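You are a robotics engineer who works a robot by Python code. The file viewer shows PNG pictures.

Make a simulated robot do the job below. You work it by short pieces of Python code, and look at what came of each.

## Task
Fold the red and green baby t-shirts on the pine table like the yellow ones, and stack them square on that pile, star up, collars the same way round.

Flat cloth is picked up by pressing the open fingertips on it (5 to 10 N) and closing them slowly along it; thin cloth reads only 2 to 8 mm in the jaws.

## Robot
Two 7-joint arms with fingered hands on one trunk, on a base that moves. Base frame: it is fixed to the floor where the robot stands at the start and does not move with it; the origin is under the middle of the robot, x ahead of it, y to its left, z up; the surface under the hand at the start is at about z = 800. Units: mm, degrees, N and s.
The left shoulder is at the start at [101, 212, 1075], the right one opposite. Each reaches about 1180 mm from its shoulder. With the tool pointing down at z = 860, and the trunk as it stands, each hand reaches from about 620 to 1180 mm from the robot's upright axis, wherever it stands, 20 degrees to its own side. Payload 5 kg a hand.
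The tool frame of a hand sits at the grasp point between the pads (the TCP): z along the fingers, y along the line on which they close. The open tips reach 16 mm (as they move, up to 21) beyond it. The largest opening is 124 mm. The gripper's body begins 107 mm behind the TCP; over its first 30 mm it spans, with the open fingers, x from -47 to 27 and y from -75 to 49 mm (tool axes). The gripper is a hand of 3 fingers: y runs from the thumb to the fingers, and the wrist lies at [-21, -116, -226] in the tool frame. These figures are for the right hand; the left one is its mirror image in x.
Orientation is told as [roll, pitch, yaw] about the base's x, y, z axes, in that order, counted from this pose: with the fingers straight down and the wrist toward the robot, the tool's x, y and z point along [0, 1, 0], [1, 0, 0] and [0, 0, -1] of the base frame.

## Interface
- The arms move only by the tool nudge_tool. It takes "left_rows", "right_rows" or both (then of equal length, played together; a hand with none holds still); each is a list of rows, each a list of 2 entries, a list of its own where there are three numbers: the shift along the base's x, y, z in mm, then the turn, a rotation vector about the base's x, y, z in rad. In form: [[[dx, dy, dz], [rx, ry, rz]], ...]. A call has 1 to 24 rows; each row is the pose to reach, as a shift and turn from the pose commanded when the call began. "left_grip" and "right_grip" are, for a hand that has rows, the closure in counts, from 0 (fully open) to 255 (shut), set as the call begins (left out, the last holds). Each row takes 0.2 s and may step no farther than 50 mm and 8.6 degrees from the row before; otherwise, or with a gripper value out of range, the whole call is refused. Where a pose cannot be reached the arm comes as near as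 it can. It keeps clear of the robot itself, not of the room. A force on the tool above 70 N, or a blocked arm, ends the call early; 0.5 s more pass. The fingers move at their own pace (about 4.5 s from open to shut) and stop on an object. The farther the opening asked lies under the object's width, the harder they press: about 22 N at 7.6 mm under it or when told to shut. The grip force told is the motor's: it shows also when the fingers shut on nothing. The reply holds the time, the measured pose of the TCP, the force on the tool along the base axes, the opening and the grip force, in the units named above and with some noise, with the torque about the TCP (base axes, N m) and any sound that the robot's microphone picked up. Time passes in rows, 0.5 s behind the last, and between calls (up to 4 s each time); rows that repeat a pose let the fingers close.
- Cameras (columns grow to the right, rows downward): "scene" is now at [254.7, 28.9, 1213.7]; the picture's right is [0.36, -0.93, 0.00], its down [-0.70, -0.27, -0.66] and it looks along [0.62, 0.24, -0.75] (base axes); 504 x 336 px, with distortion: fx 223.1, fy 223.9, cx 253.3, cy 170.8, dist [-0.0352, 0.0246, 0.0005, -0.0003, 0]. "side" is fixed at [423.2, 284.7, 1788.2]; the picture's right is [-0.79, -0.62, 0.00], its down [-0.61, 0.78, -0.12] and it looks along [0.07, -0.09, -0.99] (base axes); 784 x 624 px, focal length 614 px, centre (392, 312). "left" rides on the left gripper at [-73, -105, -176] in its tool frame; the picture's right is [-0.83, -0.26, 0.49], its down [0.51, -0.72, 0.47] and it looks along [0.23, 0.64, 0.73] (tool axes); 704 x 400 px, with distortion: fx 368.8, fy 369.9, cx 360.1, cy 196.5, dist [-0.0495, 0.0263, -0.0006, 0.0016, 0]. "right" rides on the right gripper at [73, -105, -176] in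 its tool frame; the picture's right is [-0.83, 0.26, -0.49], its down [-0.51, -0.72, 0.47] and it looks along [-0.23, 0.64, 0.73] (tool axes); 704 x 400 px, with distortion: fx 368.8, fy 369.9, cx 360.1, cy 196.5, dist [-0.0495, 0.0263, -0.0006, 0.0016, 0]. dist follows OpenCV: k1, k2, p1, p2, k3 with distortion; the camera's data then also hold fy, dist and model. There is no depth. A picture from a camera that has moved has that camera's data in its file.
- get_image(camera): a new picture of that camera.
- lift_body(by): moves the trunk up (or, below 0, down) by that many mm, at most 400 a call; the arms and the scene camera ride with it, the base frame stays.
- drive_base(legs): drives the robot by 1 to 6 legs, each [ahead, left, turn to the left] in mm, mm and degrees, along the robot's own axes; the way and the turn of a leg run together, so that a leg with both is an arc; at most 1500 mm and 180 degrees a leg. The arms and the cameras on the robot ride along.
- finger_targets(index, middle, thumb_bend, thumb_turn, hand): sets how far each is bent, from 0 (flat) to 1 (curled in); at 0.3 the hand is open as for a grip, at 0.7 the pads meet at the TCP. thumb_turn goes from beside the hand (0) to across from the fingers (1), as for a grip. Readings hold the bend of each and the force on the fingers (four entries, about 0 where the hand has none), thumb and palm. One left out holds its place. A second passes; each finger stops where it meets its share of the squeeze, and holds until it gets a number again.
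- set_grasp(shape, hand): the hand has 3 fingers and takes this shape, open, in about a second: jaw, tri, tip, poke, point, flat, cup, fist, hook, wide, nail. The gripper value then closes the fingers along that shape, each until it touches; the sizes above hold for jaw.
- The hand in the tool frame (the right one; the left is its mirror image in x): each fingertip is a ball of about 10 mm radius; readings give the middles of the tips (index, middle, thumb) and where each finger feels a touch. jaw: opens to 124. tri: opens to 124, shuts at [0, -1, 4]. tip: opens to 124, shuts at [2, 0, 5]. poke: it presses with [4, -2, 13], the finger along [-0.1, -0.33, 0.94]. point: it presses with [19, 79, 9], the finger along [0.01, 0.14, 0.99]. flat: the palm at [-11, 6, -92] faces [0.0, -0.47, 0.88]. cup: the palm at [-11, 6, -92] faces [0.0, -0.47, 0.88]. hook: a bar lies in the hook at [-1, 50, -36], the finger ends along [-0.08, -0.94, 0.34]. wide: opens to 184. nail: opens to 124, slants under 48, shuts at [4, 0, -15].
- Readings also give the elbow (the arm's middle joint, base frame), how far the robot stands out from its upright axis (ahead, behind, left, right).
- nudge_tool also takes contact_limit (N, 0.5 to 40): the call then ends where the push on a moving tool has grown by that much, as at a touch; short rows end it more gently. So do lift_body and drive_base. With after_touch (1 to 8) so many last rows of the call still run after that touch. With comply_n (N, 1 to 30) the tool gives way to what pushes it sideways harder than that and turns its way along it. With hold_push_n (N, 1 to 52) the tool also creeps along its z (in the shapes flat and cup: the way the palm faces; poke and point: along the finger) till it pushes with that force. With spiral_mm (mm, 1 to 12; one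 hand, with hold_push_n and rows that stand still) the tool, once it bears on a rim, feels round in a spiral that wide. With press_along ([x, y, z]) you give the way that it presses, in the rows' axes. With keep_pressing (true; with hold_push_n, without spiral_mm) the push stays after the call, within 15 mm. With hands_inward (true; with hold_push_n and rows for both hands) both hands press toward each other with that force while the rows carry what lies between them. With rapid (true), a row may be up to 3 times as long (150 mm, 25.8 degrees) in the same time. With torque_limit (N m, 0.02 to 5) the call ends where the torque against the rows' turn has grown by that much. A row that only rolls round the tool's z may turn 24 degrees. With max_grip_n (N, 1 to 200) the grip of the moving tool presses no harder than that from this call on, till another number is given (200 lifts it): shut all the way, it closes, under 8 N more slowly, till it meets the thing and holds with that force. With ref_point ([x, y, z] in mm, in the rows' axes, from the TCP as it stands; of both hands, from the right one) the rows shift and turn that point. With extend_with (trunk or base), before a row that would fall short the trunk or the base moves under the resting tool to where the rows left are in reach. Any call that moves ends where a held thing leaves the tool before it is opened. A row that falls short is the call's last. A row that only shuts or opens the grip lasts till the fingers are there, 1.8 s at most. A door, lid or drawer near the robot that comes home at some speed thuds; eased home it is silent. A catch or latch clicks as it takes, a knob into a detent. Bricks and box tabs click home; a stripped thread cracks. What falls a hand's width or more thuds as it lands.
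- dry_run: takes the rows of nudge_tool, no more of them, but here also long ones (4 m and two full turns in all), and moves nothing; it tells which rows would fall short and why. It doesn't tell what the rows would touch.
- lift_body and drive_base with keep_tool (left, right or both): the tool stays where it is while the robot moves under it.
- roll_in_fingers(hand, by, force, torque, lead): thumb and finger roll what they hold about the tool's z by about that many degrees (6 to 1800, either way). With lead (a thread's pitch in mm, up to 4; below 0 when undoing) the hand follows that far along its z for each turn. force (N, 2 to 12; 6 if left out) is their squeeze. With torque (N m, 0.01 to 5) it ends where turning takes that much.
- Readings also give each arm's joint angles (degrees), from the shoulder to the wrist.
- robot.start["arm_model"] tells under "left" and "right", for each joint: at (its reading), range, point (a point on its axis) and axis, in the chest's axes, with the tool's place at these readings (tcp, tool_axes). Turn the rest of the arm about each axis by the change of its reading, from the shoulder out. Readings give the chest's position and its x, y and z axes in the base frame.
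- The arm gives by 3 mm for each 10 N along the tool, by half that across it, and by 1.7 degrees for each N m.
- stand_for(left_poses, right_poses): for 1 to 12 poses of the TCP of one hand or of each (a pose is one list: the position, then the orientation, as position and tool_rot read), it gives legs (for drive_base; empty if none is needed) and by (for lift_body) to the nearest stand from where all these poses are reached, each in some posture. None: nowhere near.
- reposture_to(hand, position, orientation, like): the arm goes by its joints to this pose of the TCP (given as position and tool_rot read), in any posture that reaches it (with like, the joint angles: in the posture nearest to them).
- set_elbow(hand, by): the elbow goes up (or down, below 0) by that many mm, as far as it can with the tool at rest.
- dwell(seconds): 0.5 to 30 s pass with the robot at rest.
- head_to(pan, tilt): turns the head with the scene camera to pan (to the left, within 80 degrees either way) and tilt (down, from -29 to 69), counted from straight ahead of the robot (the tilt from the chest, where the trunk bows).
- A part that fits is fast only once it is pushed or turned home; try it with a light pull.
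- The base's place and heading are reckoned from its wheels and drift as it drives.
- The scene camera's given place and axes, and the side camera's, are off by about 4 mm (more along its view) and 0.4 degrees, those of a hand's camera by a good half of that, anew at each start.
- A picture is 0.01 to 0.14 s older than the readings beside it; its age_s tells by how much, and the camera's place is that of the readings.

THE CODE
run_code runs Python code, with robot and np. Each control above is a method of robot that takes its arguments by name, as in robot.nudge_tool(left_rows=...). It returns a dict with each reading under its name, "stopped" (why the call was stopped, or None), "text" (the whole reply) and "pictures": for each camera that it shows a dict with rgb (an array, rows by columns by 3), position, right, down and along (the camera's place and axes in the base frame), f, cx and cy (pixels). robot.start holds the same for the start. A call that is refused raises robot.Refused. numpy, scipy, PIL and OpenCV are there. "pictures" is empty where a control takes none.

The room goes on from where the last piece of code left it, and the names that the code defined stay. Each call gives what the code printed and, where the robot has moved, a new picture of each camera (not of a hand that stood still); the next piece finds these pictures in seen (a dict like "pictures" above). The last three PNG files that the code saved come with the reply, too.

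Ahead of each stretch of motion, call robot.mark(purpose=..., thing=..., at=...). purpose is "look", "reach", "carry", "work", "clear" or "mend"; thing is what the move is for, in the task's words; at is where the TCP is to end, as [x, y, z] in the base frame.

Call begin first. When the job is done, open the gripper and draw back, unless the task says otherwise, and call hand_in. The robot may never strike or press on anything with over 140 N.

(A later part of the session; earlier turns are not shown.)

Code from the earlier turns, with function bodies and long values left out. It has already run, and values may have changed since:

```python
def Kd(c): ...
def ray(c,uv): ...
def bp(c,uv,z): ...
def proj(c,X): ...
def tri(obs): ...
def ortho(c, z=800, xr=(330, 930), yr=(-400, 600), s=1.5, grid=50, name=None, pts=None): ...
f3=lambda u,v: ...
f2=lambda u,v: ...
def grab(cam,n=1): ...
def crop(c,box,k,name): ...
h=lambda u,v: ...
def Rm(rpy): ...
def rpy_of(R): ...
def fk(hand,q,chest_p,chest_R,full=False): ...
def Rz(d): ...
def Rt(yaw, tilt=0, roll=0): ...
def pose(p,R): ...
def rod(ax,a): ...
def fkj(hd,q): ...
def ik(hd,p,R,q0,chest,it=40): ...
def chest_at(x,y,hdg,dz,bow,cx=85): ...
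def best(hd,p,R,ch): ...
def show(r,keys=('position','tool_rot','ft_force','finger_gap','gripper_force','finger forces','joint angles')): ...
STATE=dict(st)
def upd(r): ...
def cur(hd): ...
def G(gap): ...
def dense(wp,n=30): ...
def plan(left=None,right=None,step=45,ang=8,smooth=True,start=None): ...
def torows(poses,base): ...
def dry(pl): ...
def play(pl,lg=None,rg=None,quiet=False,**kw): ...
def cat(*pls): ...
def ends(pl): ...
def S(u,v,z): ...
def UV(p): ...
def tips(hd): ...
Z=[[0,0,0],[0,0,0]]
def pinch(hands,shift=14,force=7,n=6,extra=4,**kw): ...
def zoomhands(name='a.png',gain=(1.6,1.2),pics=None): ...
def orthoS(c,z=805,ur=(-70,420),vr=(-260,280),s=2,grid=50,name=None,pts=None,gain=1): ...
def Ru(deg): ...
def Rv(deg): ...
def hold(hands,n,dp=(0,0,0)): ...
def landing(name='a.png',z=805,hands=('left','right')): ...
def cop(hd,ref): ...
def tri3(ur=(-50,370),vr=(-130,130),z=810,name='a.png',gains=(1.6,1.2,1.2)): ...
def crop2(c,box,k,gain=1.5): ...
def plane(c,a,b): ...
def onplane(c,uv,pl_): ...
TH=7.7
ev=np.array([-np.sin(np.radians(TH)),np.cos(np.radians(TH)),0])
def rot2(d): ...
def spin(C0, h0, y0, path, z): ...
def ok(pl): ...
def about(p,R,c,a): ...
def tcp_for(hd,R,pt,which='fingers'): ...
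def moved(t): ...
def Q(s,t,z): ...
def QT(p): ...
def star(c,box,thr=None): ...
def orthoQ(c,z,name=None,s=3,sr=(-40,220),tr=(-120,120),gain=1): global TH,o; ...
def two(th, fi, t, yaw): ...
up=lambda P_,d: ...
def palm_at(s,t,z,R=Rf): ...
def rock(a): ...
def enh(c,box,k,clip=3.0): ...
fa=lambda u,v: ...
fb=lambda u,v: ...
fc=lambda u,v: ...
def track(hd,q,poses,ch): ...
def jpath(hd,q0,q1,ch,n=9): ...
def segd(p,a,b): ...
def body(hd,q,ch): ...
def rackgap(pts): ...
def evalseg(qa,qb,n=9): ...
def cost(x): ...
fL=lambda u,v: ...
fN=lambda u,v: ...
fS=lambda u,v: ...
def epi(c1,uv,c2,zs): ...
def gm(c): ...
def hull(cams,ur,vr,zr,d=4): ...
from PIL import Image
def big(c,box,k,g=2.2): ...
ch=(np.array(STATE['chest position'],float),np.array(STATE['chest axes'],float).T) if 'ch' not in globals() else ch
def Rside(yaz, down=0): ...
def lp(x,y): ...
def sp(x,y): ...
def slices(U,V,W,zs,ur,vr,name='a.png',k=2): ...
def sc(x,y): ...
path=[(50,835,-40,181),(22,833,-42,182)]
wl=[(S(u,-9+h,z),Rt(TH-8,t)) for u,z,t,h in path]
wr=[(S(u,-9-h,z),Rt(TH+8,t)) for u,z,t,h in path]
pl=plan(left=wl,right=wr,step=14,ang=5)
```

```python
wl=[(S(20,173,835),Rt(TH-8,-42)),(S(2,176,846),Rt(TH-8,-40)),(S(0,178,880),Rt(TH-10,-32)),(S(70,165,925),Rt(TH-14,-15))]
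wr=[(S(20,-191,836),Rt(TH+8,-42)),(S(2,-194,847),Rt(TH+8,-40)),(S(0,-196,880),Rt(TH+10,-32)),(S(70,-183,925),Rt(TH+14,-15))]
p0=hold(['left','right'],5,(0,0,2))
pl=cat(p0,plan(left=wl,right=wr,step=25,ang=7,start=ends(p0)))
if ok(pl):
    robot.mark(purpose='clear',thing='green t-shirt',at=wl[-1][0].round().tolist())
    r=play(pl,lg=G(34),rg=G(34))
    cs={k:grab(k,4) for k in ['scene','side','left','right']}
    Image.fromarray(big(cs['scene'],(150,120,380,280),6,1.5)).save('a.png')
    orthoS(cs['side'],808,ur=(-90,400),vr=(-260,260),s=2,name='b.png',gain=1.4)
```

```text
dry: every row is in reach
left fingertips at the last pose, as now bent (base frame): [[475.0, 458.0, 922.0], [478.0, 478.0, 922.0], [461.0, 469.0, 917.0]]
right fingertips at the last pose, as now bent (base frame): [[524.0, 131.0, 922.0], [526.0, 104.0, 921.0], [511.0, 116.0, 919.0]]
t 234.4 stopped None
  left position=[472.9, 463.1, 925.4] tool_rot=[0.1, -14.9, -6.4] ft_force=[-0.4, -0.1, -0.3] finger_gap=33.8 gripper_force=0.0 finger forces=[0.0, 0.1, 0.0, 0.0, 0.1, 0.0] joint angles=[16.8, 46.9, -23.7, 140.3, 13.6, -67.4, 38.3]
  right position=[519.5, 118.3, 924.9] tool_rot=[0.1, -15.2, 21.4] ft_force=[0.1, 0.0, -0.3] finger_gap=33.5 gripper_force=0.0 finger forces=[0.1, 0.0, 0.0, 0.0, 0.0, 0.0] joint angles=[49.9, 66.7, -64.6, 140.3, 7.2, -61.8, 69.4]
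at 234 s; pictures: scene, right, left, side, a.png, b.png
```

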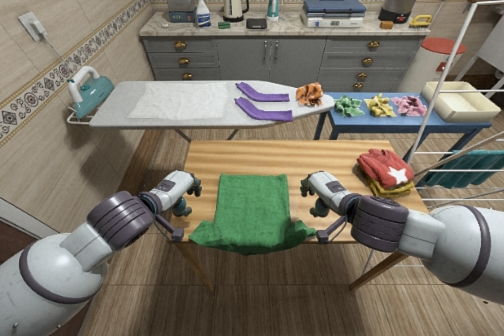

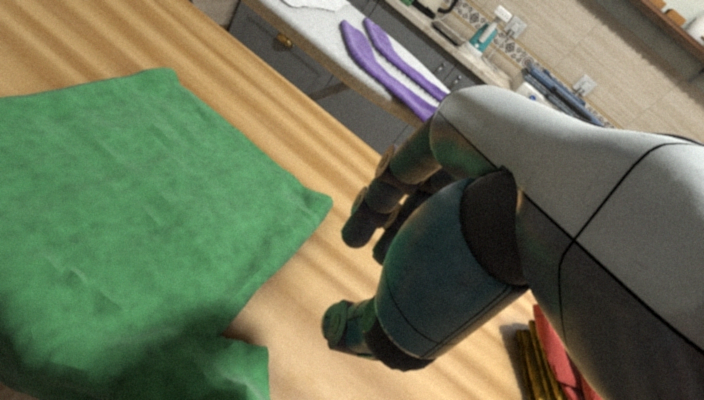

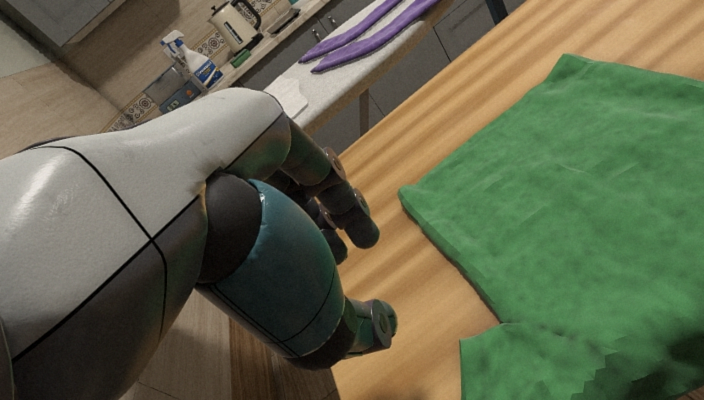

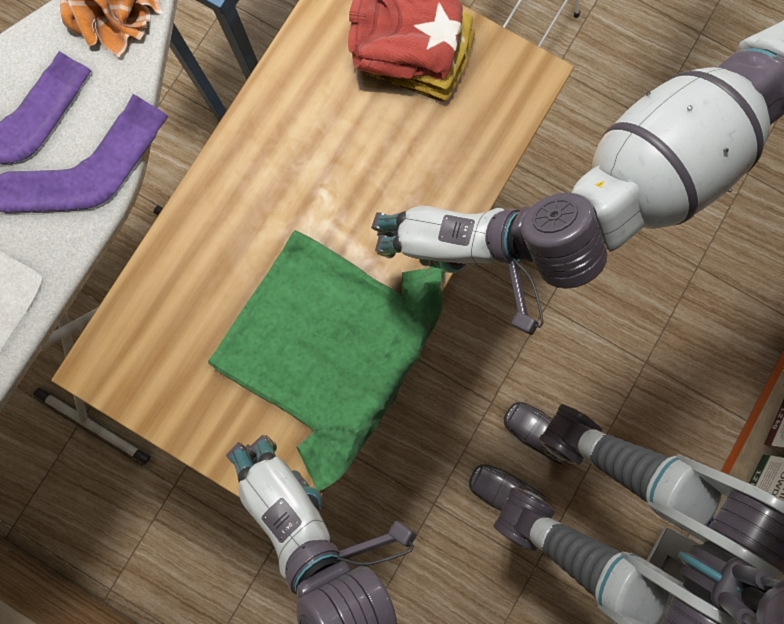

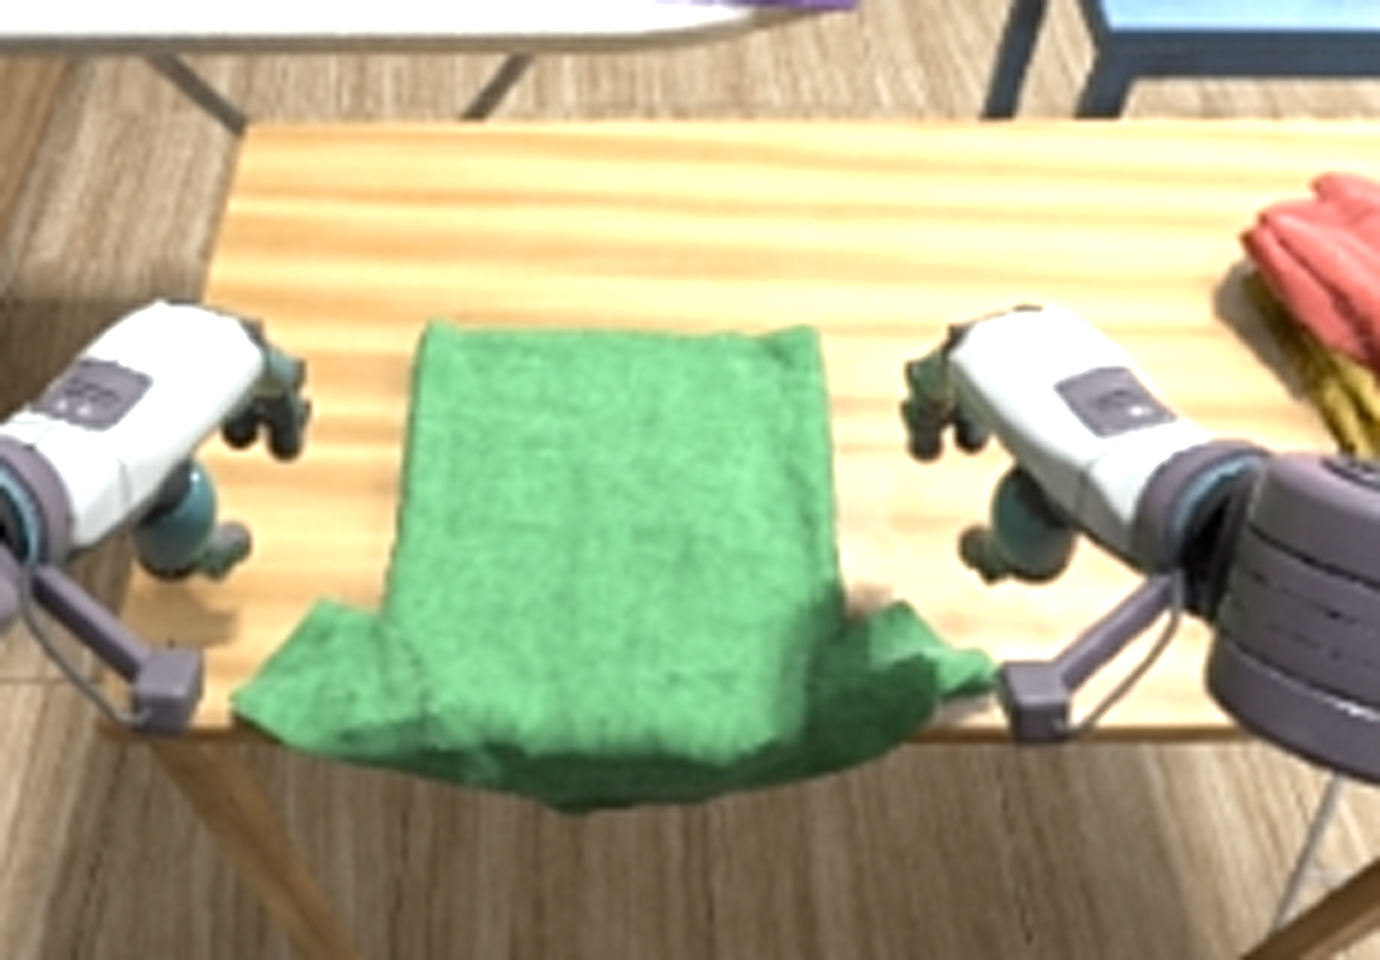

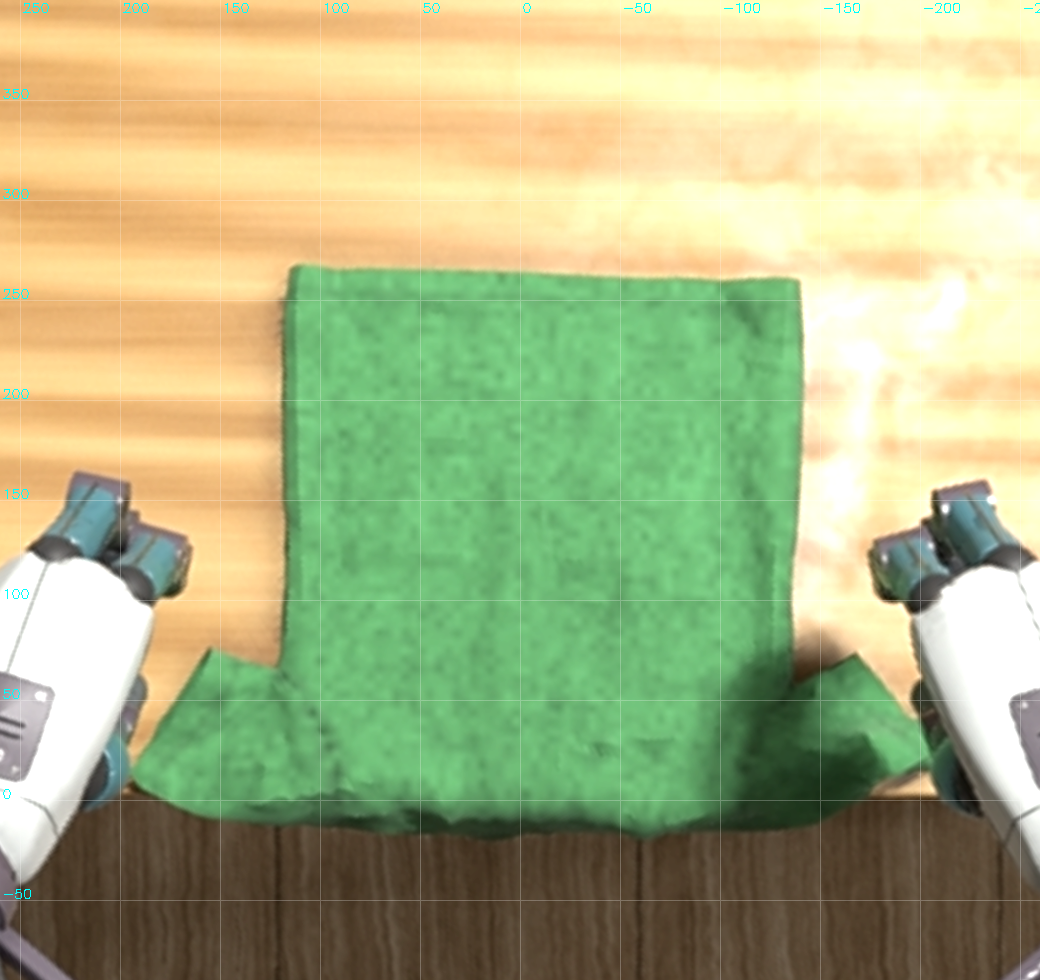

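```python
Rl=Rt(TH-18); Rr=Rt(TH+18)
wl=[(S(190,110,880),Rl),(S(220,88,823),Rl)]
wr=[(S(186,-132,880),Rr),(S(215,-110,823),Rr)]
pl=plan(left=wl,right=wr,step=40,ang=8)
if ok(pl):
    robot.mark(purpose='reach',thing='green t-shirt',at=wl[-1][0].round().tolist())
    r=play(pl,quiet=True)
    r=upd(robot.nudge_tool(left_rows=[Z]*3,right_rows=[Z]*3,hold_push_n=4)); show(r)
    zl=cur('left')[0][2]; zr=cur('right')[0][2]
    pl=plan(left=[(S(220+108,91,zl),Rl)],right=[(S(215+114,-112,zr),Rr)],step=15)
    if not r['stopped'] and ok(pl):
        robot.mark(purpose='work',thing='green t-shirt',at=pl['left'][-1][0].round().tolist())
        r=play(pl,hold_push_n=4)
    cs={k:grab(k,4) for k in ['scene','side','left','right']}
    Image.fromarray(big(cs['scene'],(150,110,380,270),6,1.5)).save('a.png')
    orthoS(cs['side'],808,ur=(-40,430),vr=(-260,260),s=2,name='b.png',gain=1.4)
```

```text
dry: every row is in reach
left fingertips at the last pose, as now bent (base frame): [[656.0, 394.0, 818.0], [661.0, 419.0, 818.0], [605.0, 413.0, 820.0]]
right fingertips at the last pose, as now bent (base frame): [[674.0, 230.0, 818.0], [685.0, 208.0, 818.0], [628.0, 198.0, 819.0]]
t 237.7 stopped None
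  left position=[632.6, 407.5, 817.8] tool_rot=[0.0, -0.2, -10.0] ft_force=[-0.3, 0.3, -0.2] finger_gap=33.8 gripper_force=0.0 finger forces=[0.0, 0.0, 0.0, 0.0, 0.0, 0.1] joint angles=[39.9, 30.0, -37.4, 108.4, 22.8, -72.2, 25.7]
  right position=[653.8, 210.9, 817.2] tool_rot=[0.1, 0.2, 25.9] ft_force=[0.1, -0.1, 0.4] finger_gap=33.5 gripper_force=0.1 finger forces=[0.1, 0.1, 0.0, 0.0, 0.0, 0.0] joint angles=[63.1, 44.5, -70.4, 109.0, 30.2, -60.9, 49.3]
dry: every row is in reach
left fingertips at the last pose, as now bent (base frame): [[762.0, 411.0, 813.0], [768.0, 436.0, 813.0], [711.0, 430.0, 815.0]]
right fingertips at the last pose, as now bent (base frame): [[787.0, 243.0, 813.0], [798.0, 221.0, 813.0], [741.0, 211.0, 814.0]]
t 239.9 stopped None
  left position=[738.2, 425.2, 814.3] tool_rot=[-0.1, 0.0, -10.6] ft_force=[-1.0, 0.1, 4.1] finger_gap=28.6 gripper_force=1.3 finger forces=[0.1, 0.1, 0.1, 0.1, 0.0, 0.1] joint angles=[49.4, 24.6, -37.5, 91.2, 27.4, -67.5, 18.0]
  right position=[766.7, 224.1, 816.3] tool_rot=[0.0, -0.1, 25.5] ft_force=[-0.3, 0.2, 2.6] finger_gap=35.0 gripper_force=0.2 finger forces=[0.0, 0.0, 0.0, 0.0, 0.0, 0.0] joint angles=[68.2, 37.0, -68.6, 91.3, 37.3, -55.9, 39.0]
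at 240 s; pictures: scene, right, left, side, a.png, b.png
```

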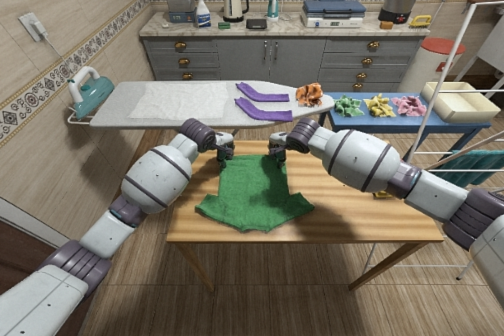

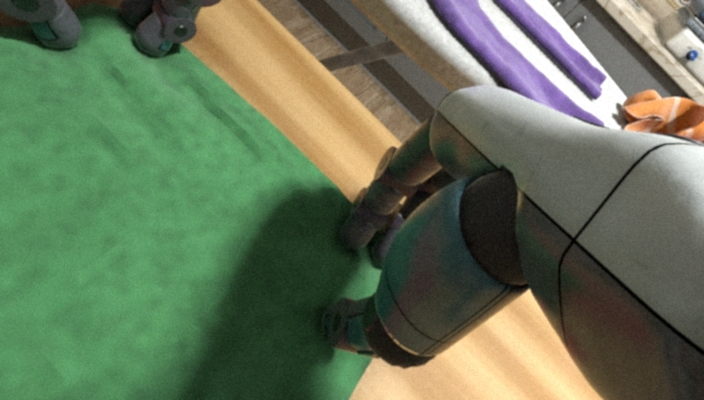

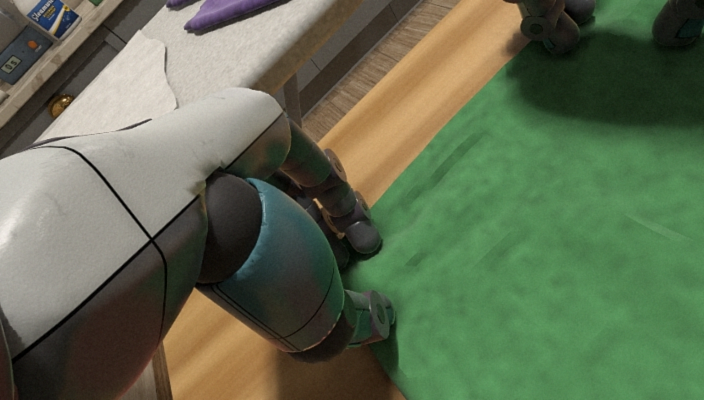

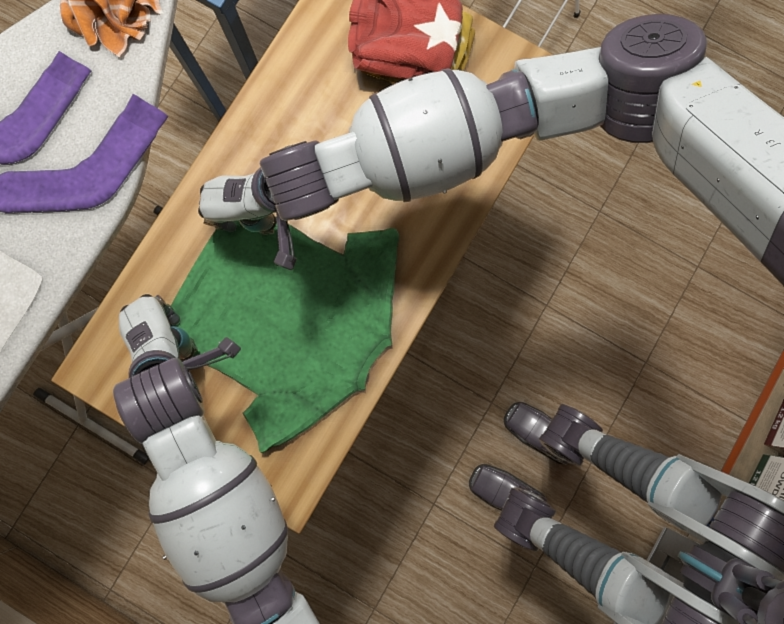

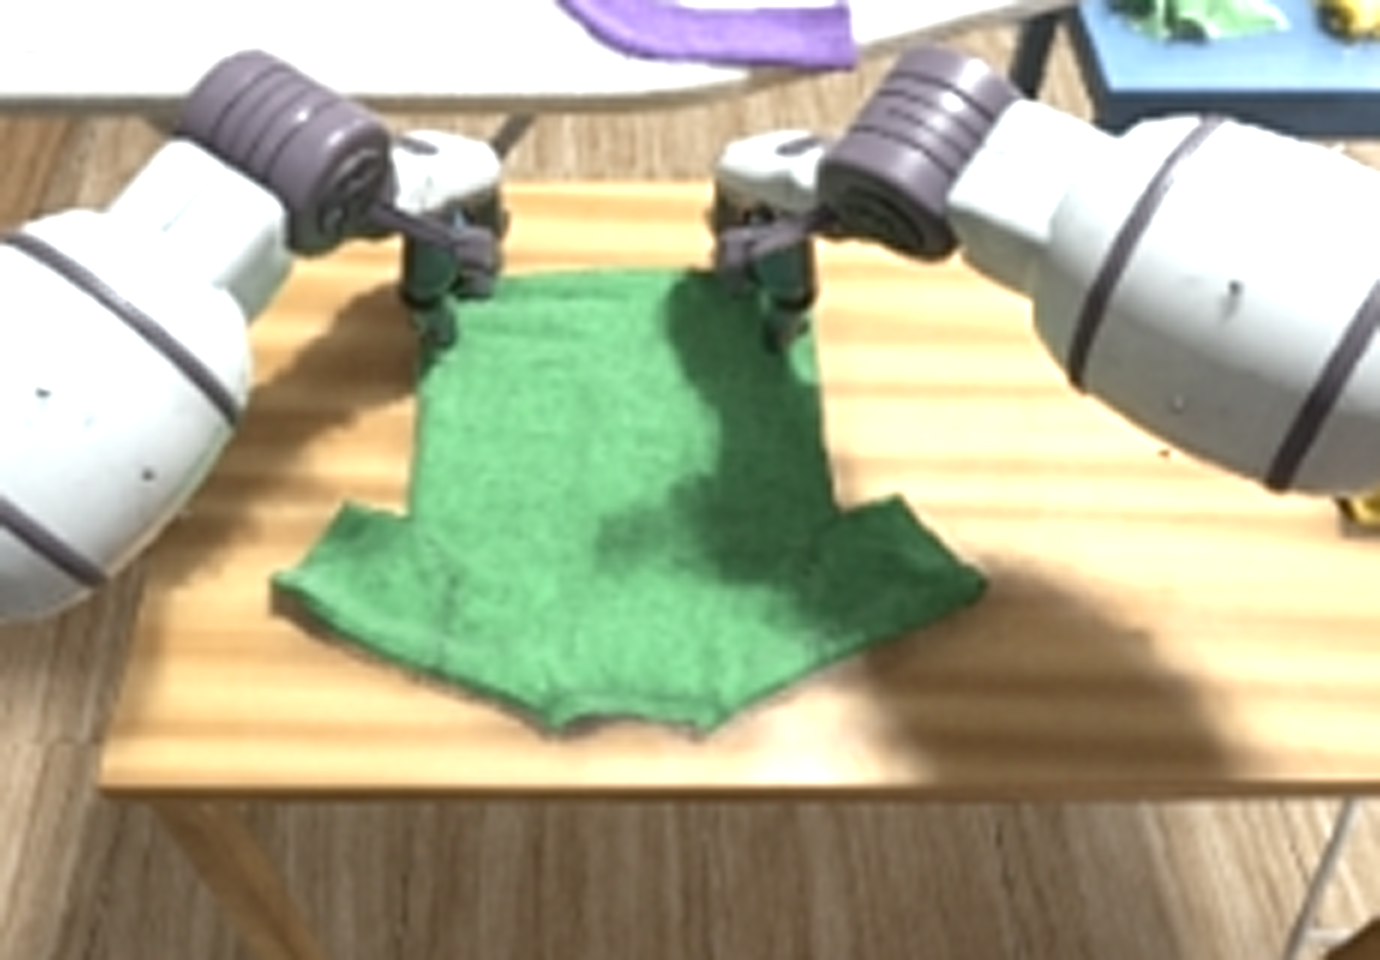

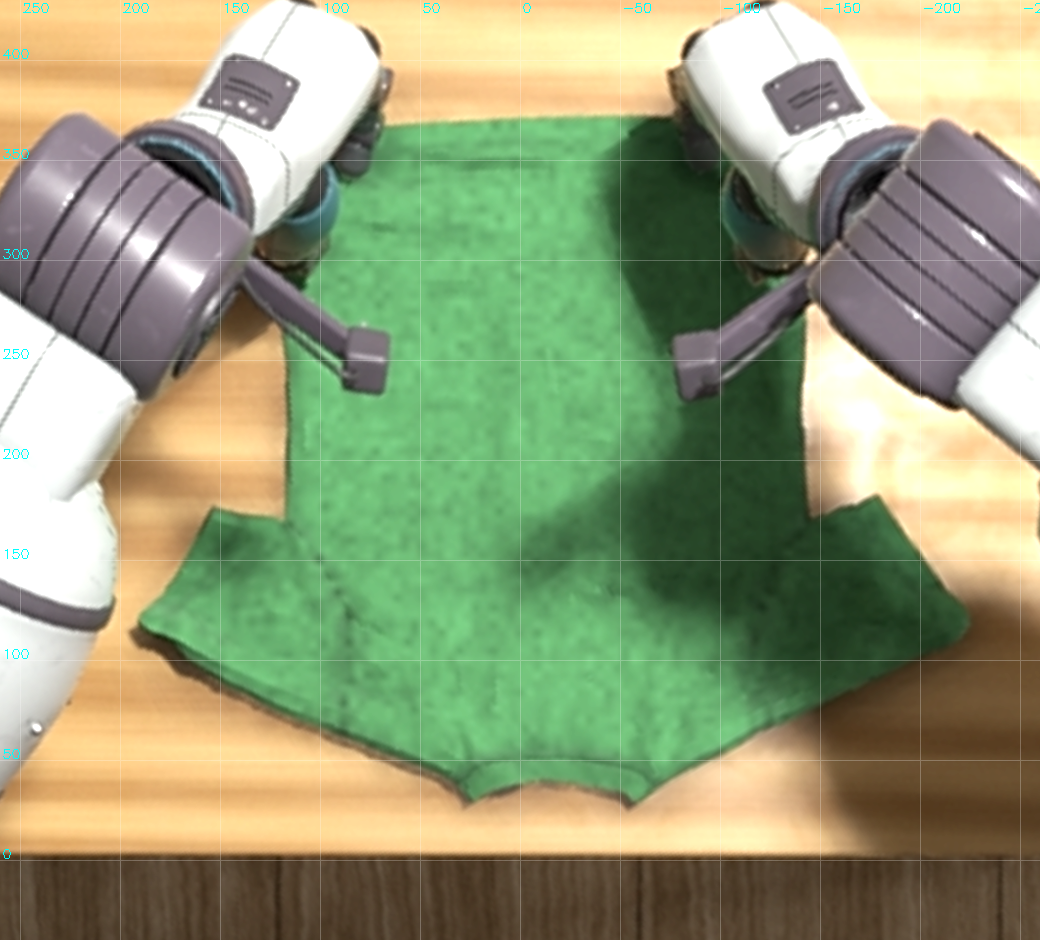

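```python
Rl=Rt(TH-88); Rr=Rt(TH+90)
pL,RL=cur('left'); pR,RR=cur('right')
wl=[(pL+[0,0,25],RL),(S(250,20,885),Rt(TH-45)),(S(150,-150,880),Rt(TH-82)),(S(128,-212,840),Rl)]
wr=[(pR+[0,0,25],RR),(S(335,-120,865),Rt(TH+50)),(S(340,-130,862),Rt(TH+85)),(S(340,-134,840),Rr)]
pl=plan(left=wl,right=wr,step=42,ang=8)
print(len(pl['left']))
for hd in pl:
    q,e,m=track(hd,STATE[hd+'_joint angles'],pl[hd],ch); print(hd,q.round(0),round(e,3),round(m))
# check the fold too
fl=[(S(128,-190,818),Rl),(S(128,-110,905),Ru(-25)@Rl),(S(128,20,848),Ru(-50)@Rl)]
fr=[(S(340,-112,818),Rr),(S(340,-85,858),Ru(-25)@Rr),(S(340,-45,838),Ru(-50)@Rr)]
pf=plan(left=fl,right=fr,start=ends(pl))
ok(cat(pl,pf)); print((Ru(-50)@Rl)[:,2]@ev)
```

```text
12
left [ 57.  12. -58.  94.  57. -72. -28.] 0.0 35
right [ 78.  32. -70.  66. 100. -66. -68.] 0.0 49
dry: every row is in reach
left fingertips at the last pose, as now bent (base frame): [[545.0, 308.0, 862.0], [568.0, 313.0, 861.0], [548.0, 340.0, 827.0]]
right fingertips at the last pose, as now bent (base frame): [[758.0, 302.0, 812.0], [783.0, 306.0, 813.0], [772.0, 271.0, 855.0]]
-0.7660444431189781
at 240 s; pictures: scene, side
```

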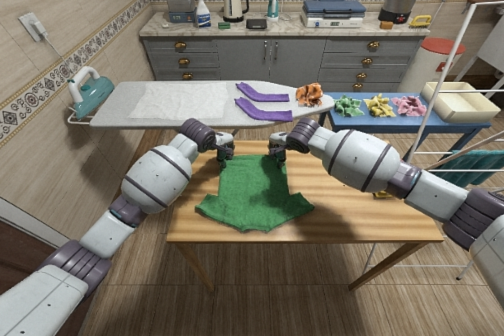

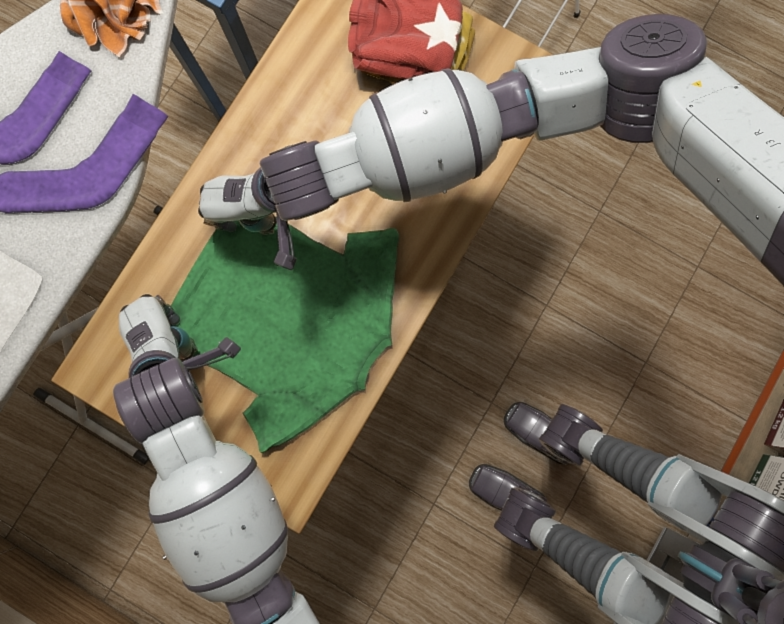

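```python
if ok(pl):
    robot.mark(purpose='reach',thing='green t-shirt',at=S(128,-212,817).round().tolist())
    r=play(pl,lg=G(32),rg=G(30))
    landing(z=810)
    tri3(ur=(60,400),vr=(-260,-40),z=808,name='b.png',gains=(1.8,1.5,1.5))
```

```text
dry: every row is in reach
left fingertips at the last pose, as now bent (base frame): [[576.0, 73.0, 835.0], [600.0, 78.0, 835.0], [577.0, 120.0, 836.0]]
right fingertips at the last pose, as now bent (base frame): [[768.0, 228.0, 833.0], [793.0, 232.0, 834.0], [785.0, 176.0, 835.0]]
t 243.2 stopped None
  left position=[581.8, 97.5, 838.6] tool_rot=[0.1, 0.2, -80.2] ft_force=[-0.4, 0.3, 0.0] finger_gap=32.6 gripper_force=0.1 finger forces=[0.1, 0.0, 0.0, 0.1, 0.0, 0.0] joint angles=[56.5, 11.4, -57.3, 94.1, 56.5, -72.7, -27.9]
  right position=[781.3, 203.0, 839.0] tool_rot=[-0.1, -0.2, 97.7] ft_force=[-0.1, -0.2, 0.1] finger_gap=31.5 gripper_force=0.1 finger forces=[0.1, 0.0, 0.0, 0.1, 0.0, 0.1] joint angles=[77.0, 31.9, -68.2, 65.9, 99.4, -67.0, -68.6]
left [[120.0, -238.0], [144.0, -236.0], [128.0, -185.0]] [833. 834. 835.]
right [[331.0, -109.0], [356.0, -111.0], [340.0, -160.0]] [834. 835. 836.]
at 243 s; pictures: scene, right, left, side, a.png, b.png
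```

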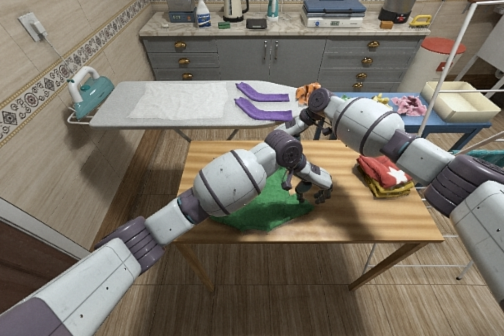

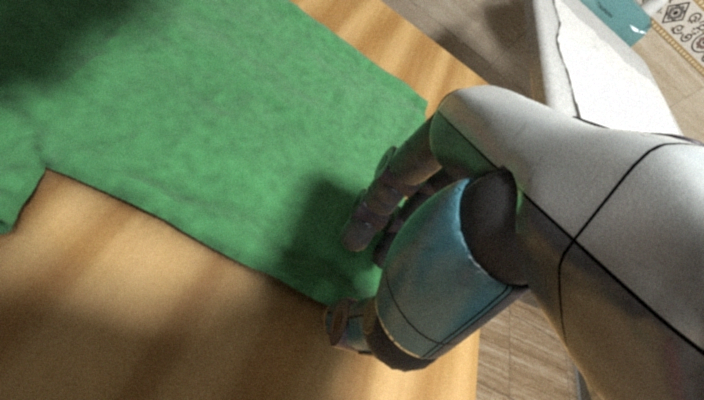

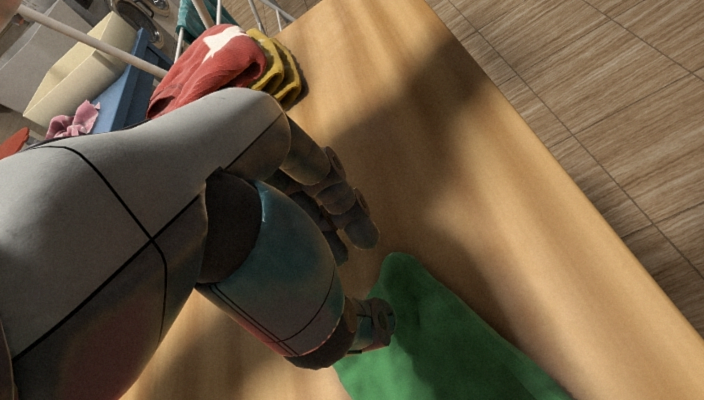

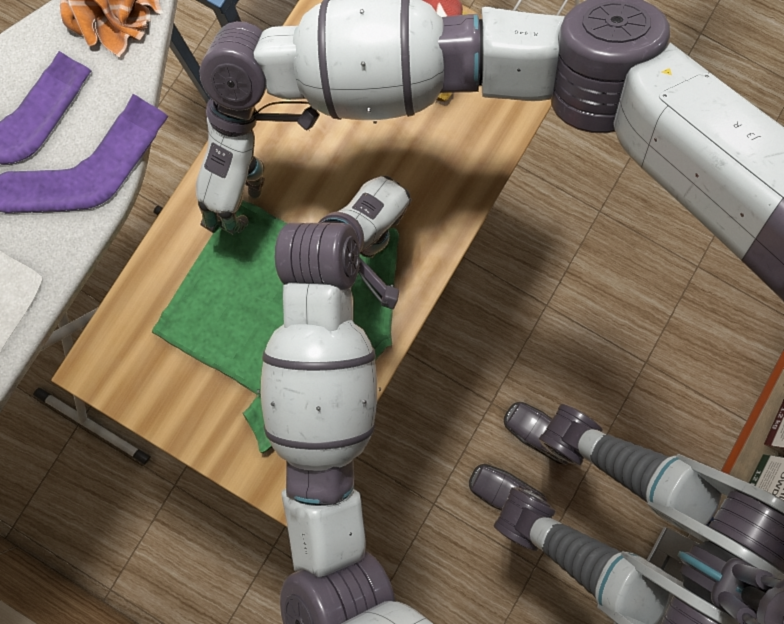

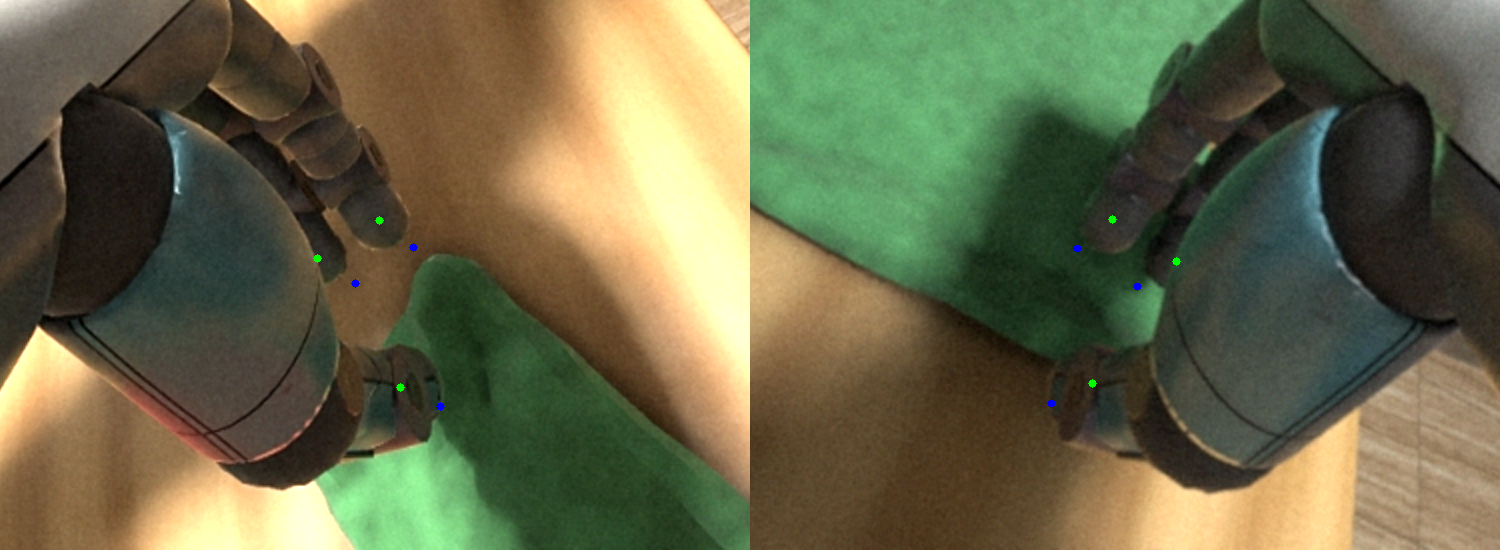

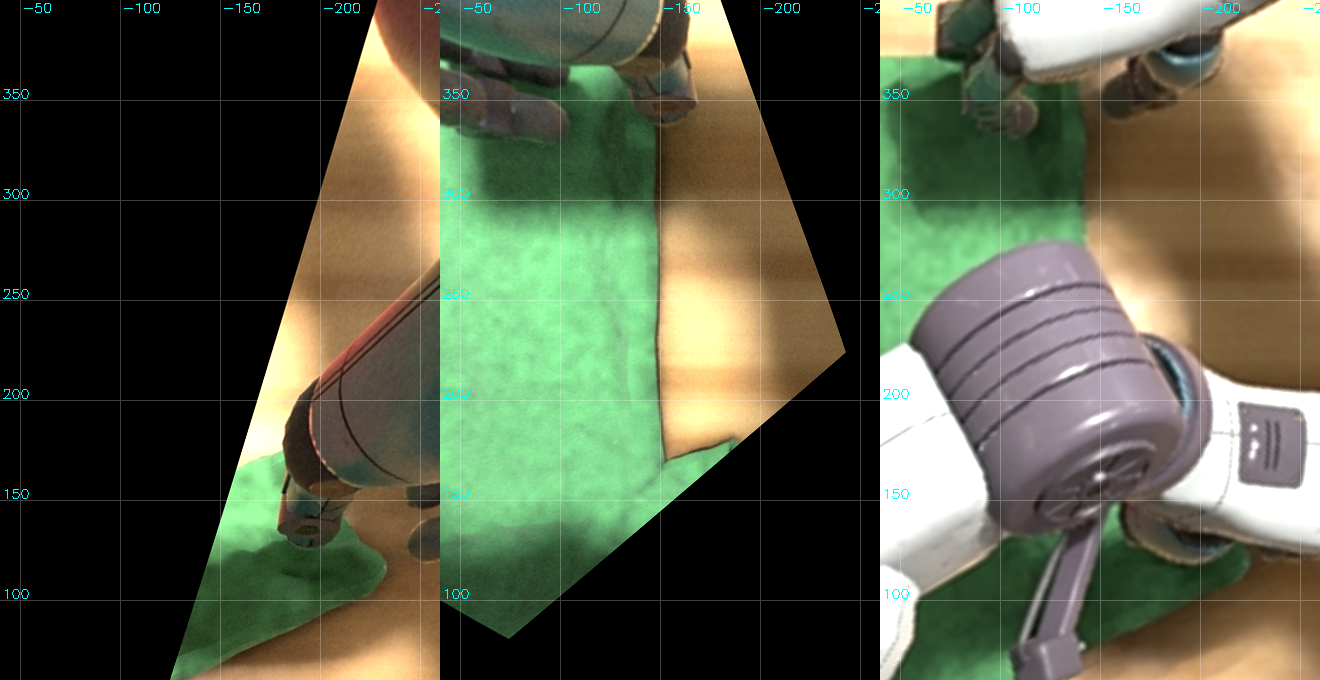

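```python
pl=plan(left=[(S(125,-216,820),Rl)],right=[(S(343,-136,820),Rr)],step=20)
if ok(pl):
    play(pl,quiet=True)
    r=upd(robot.nudge_tool(left_rows=[Z]*4,right_rows=[Z]*4,hold_push_n=8)); show(r)
    r=pinch(['left','right'],shift={'left':-18,'right':19},force=8)
    print(STATE['left_fingertips'],STATE['right_fingertips'],UV(cur('left')[0]),UV(cur('right')[0]))
    zoomhands(gain=(2.2,1.6))
```

```text
dry: every row is in reach
left fingertips at the last pose, as now bent (base frame): [[573.0, 67.0, 815.0], [597.0, 71.0, 815.0], [574.0, 120.0, 817.0]]
right fingertips at the last pose, as now bent (base frame): [[771.0, 225.0, 815.0], [796.0, 227.0, 815.0], [787.0, 176.0, 817.0]]
t 245.8 stopped None
  left position=[578.0, 92.7, 815.9] tool_rot=[0.2, 0.4, -80.1] ft_force=[0.1, 1.2, 10.9] finger_gap=30.6 gripper_force=0.0 finger forces=[2.7, 0.0, 0.0, 0.0, 0.0, 0.0] joint angles=[55.3, 10.9, -58.1, 92.3, 55.4, -70.8, -29.0]
  right position=[783.7, 203.0, 816.0] tool_rot=[-0.2, -0.5, 97.6] ft_force=[0.7, -0.8, 9.5] finger_gap=29.9 gripper_force=0.1 finger forces=[0.1, 0.0, 0.0, 0.0, 0.1, 0.0] joint angles=[75.6, 30.4, -67.6, 62.7, 99.4, -66.4, -71.3]
t 248.3 stopped None
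  left position=[575.3, 109.8, 815.9] tool_rot=[0.2, 0.1, -80.2] ft_force=[-0.7, -0.3, 7.3] finger_gap=0.0 gripper_force=22.4 finger forces=[0.0, 0.1, 0.0, 0.0, 0.0, 0.1] joint angles=[54.8, 12.8, -57.5, 93.9, 56.3, -70.9, -29.6]
  right position=[781.2, 220.2, 816.4] tool_rot=[-0.1, -0.1, 97.6] ft_force=[-1.3, -1.7, 6.3] finger_gap=0.0 gripper_force=22.3 finger forces=[0.0, 0.1, 0.0, 0.0, 4.1, 0.1] joint angles=[75.8, 29.3, -67.9, 63.2, 98.1, -66.0, -69.5]
[[-7.1, 5.3, 6.1], [15.2, 4.0, 5.4], [1.8, -10.4, 4.3]] [[6.1, 5.8, 4.7], [-15.0, 3.4, 4.2], [-1.9, -11.5, 4.4]] [ 123.79818013 -199.24059045] [ 342.63369582 -117.42380078]
at 248 s; pictures: scene, right, left, side, a.png
```

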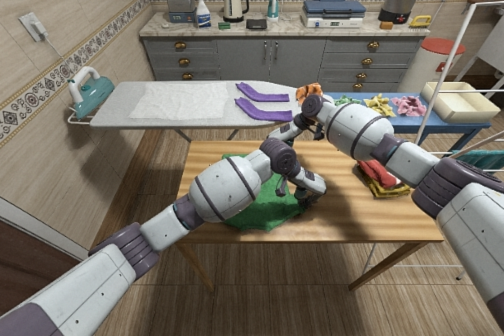

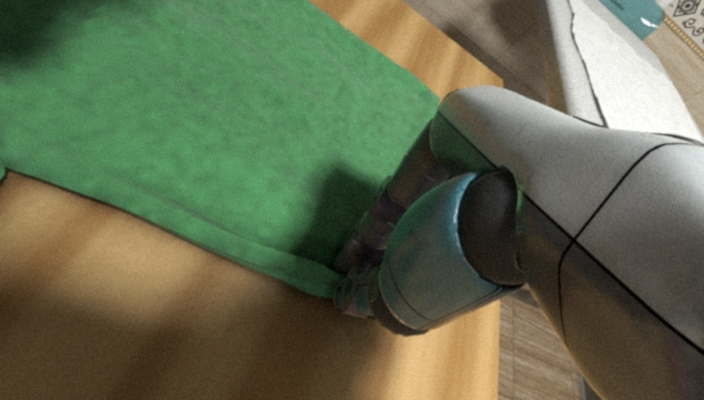

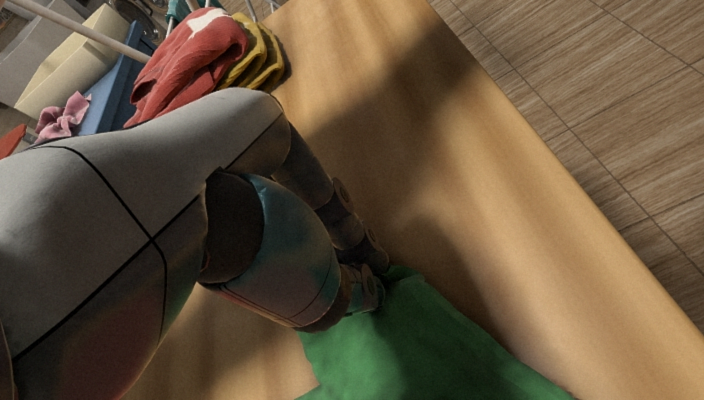

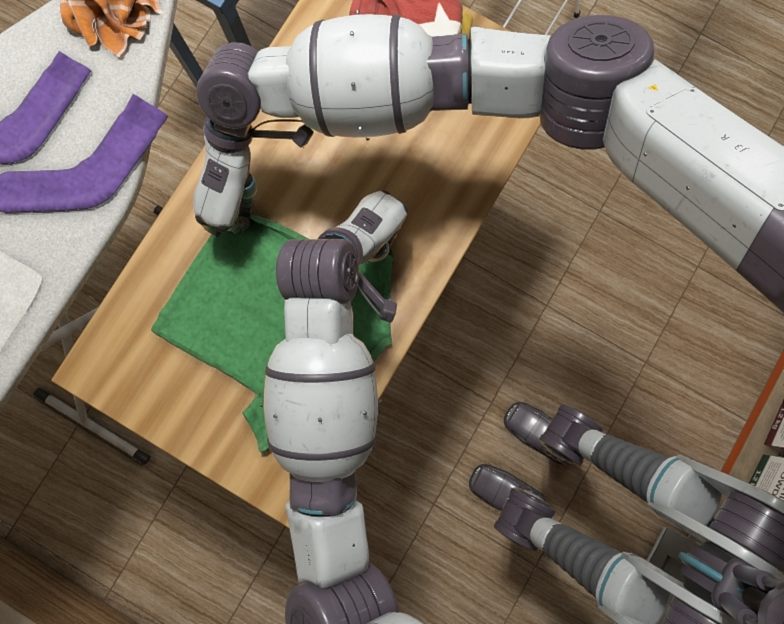

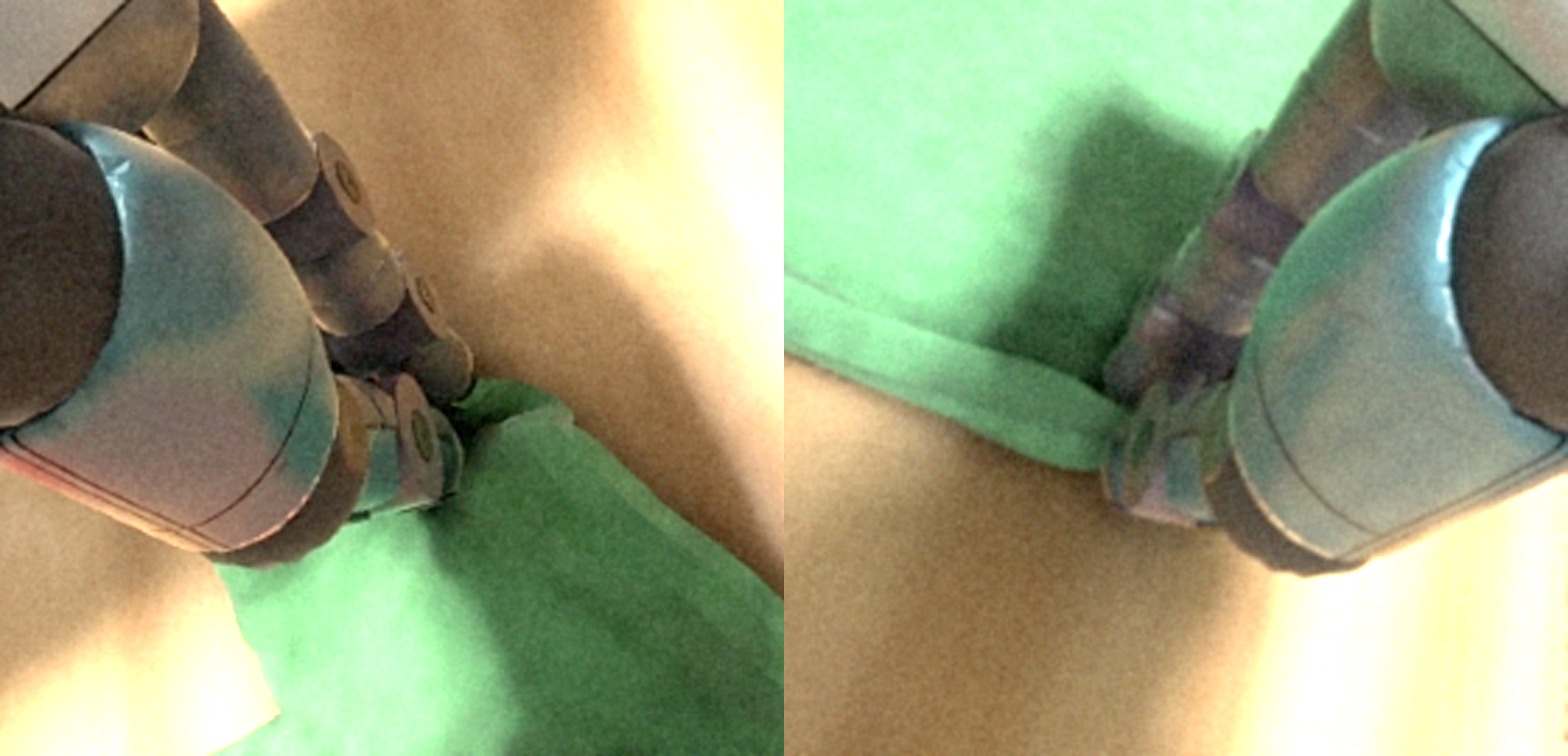

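```python
fl=[(S(124,-192,845),Ru(-4)@Rl),(S(124,-150,888),Ru(-15)@Rl),(S(124,-85,903),Ru(-28)@Rl),(S(124,-25,880),Ru(-42)@Rl),(S(124,10,850),Ru(-50)@Rl)]
fr=[(S(343,-116,830),Ru(-4)@Rr),(S(343,-106,848),Ru(-15)@Rr),(S(343,-88,855),Ru(-28)@Rr),(S(343,-68,848),Ru(-42)@Rr),(S(343,-56,838),Ru(-52)@Rr)]
pl=plan(left=fl,right=fr,step=24,ang=6)
print(len(pl['left']))
if ok(pl):
    robot.mark(purpose='work',thing='green t-shirt',at=fl[-1][0].round().tolist())
    r=play(pl); print(STATE['left_fingertips'],STATE['right_fingertips'])
    tri3(ur=(0,400),vr=(-160,100),z=815,name='b.png',gains=(1.8,1.5,1.5))
```

```text
12
dry: every row is in reach
left fingertips at the last pose, as now bent (base frame): [[541.0, 309.0, 847.0], [563.0, 314.0, 845.0], [548.0, 322.0, 835.0]]
right fingertips at the last pose, as now bent (base frame): [[767.0, 280.0, 826.0], [788.0, 282.0, 829.0], [777.0, 272.0, 840.0]]
t 251.9 stopped None
  left position=[547.6, 319.3, 845.4] tool_rot=[-2.4, -49.9, -79.3] ft_force=[-0.9, -0.1, 0.7] finger_gap=0.0 gripper_force=22.1 finger forces=[0.0, 0.1, 0.0, 0.1, 0.0, 0.1] joint angles=[30.0, 26.3, -23.2, 90.9, 114.6, -67.9, -84.4]
  right position=[773.9, 281.5, 833.8] tool_rot=[0.6, 52.1, 98.1] ft_force=[0.0, -0.2, 0.0] finger_gap=0.0 gripper_force=22.4 finger forces=[0.1, 0.0, 0.0, 0.0, 0.0, 0.1] joint angles=[89.4, 6.3, -92.7, 51.6, 68.8, -87.0, -41.4]
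[[-7.1, 5.3, 6.1], [15.2, 4.0, 5.4], [1.8, -10.4, 4.3]] [[4.8, 6.8, 6.9], [-15.4, 3.5, 4.7], [-2.1, -10.0, 4.3]]
at 252 s; pictures: scene, right, left, side, b.png
```

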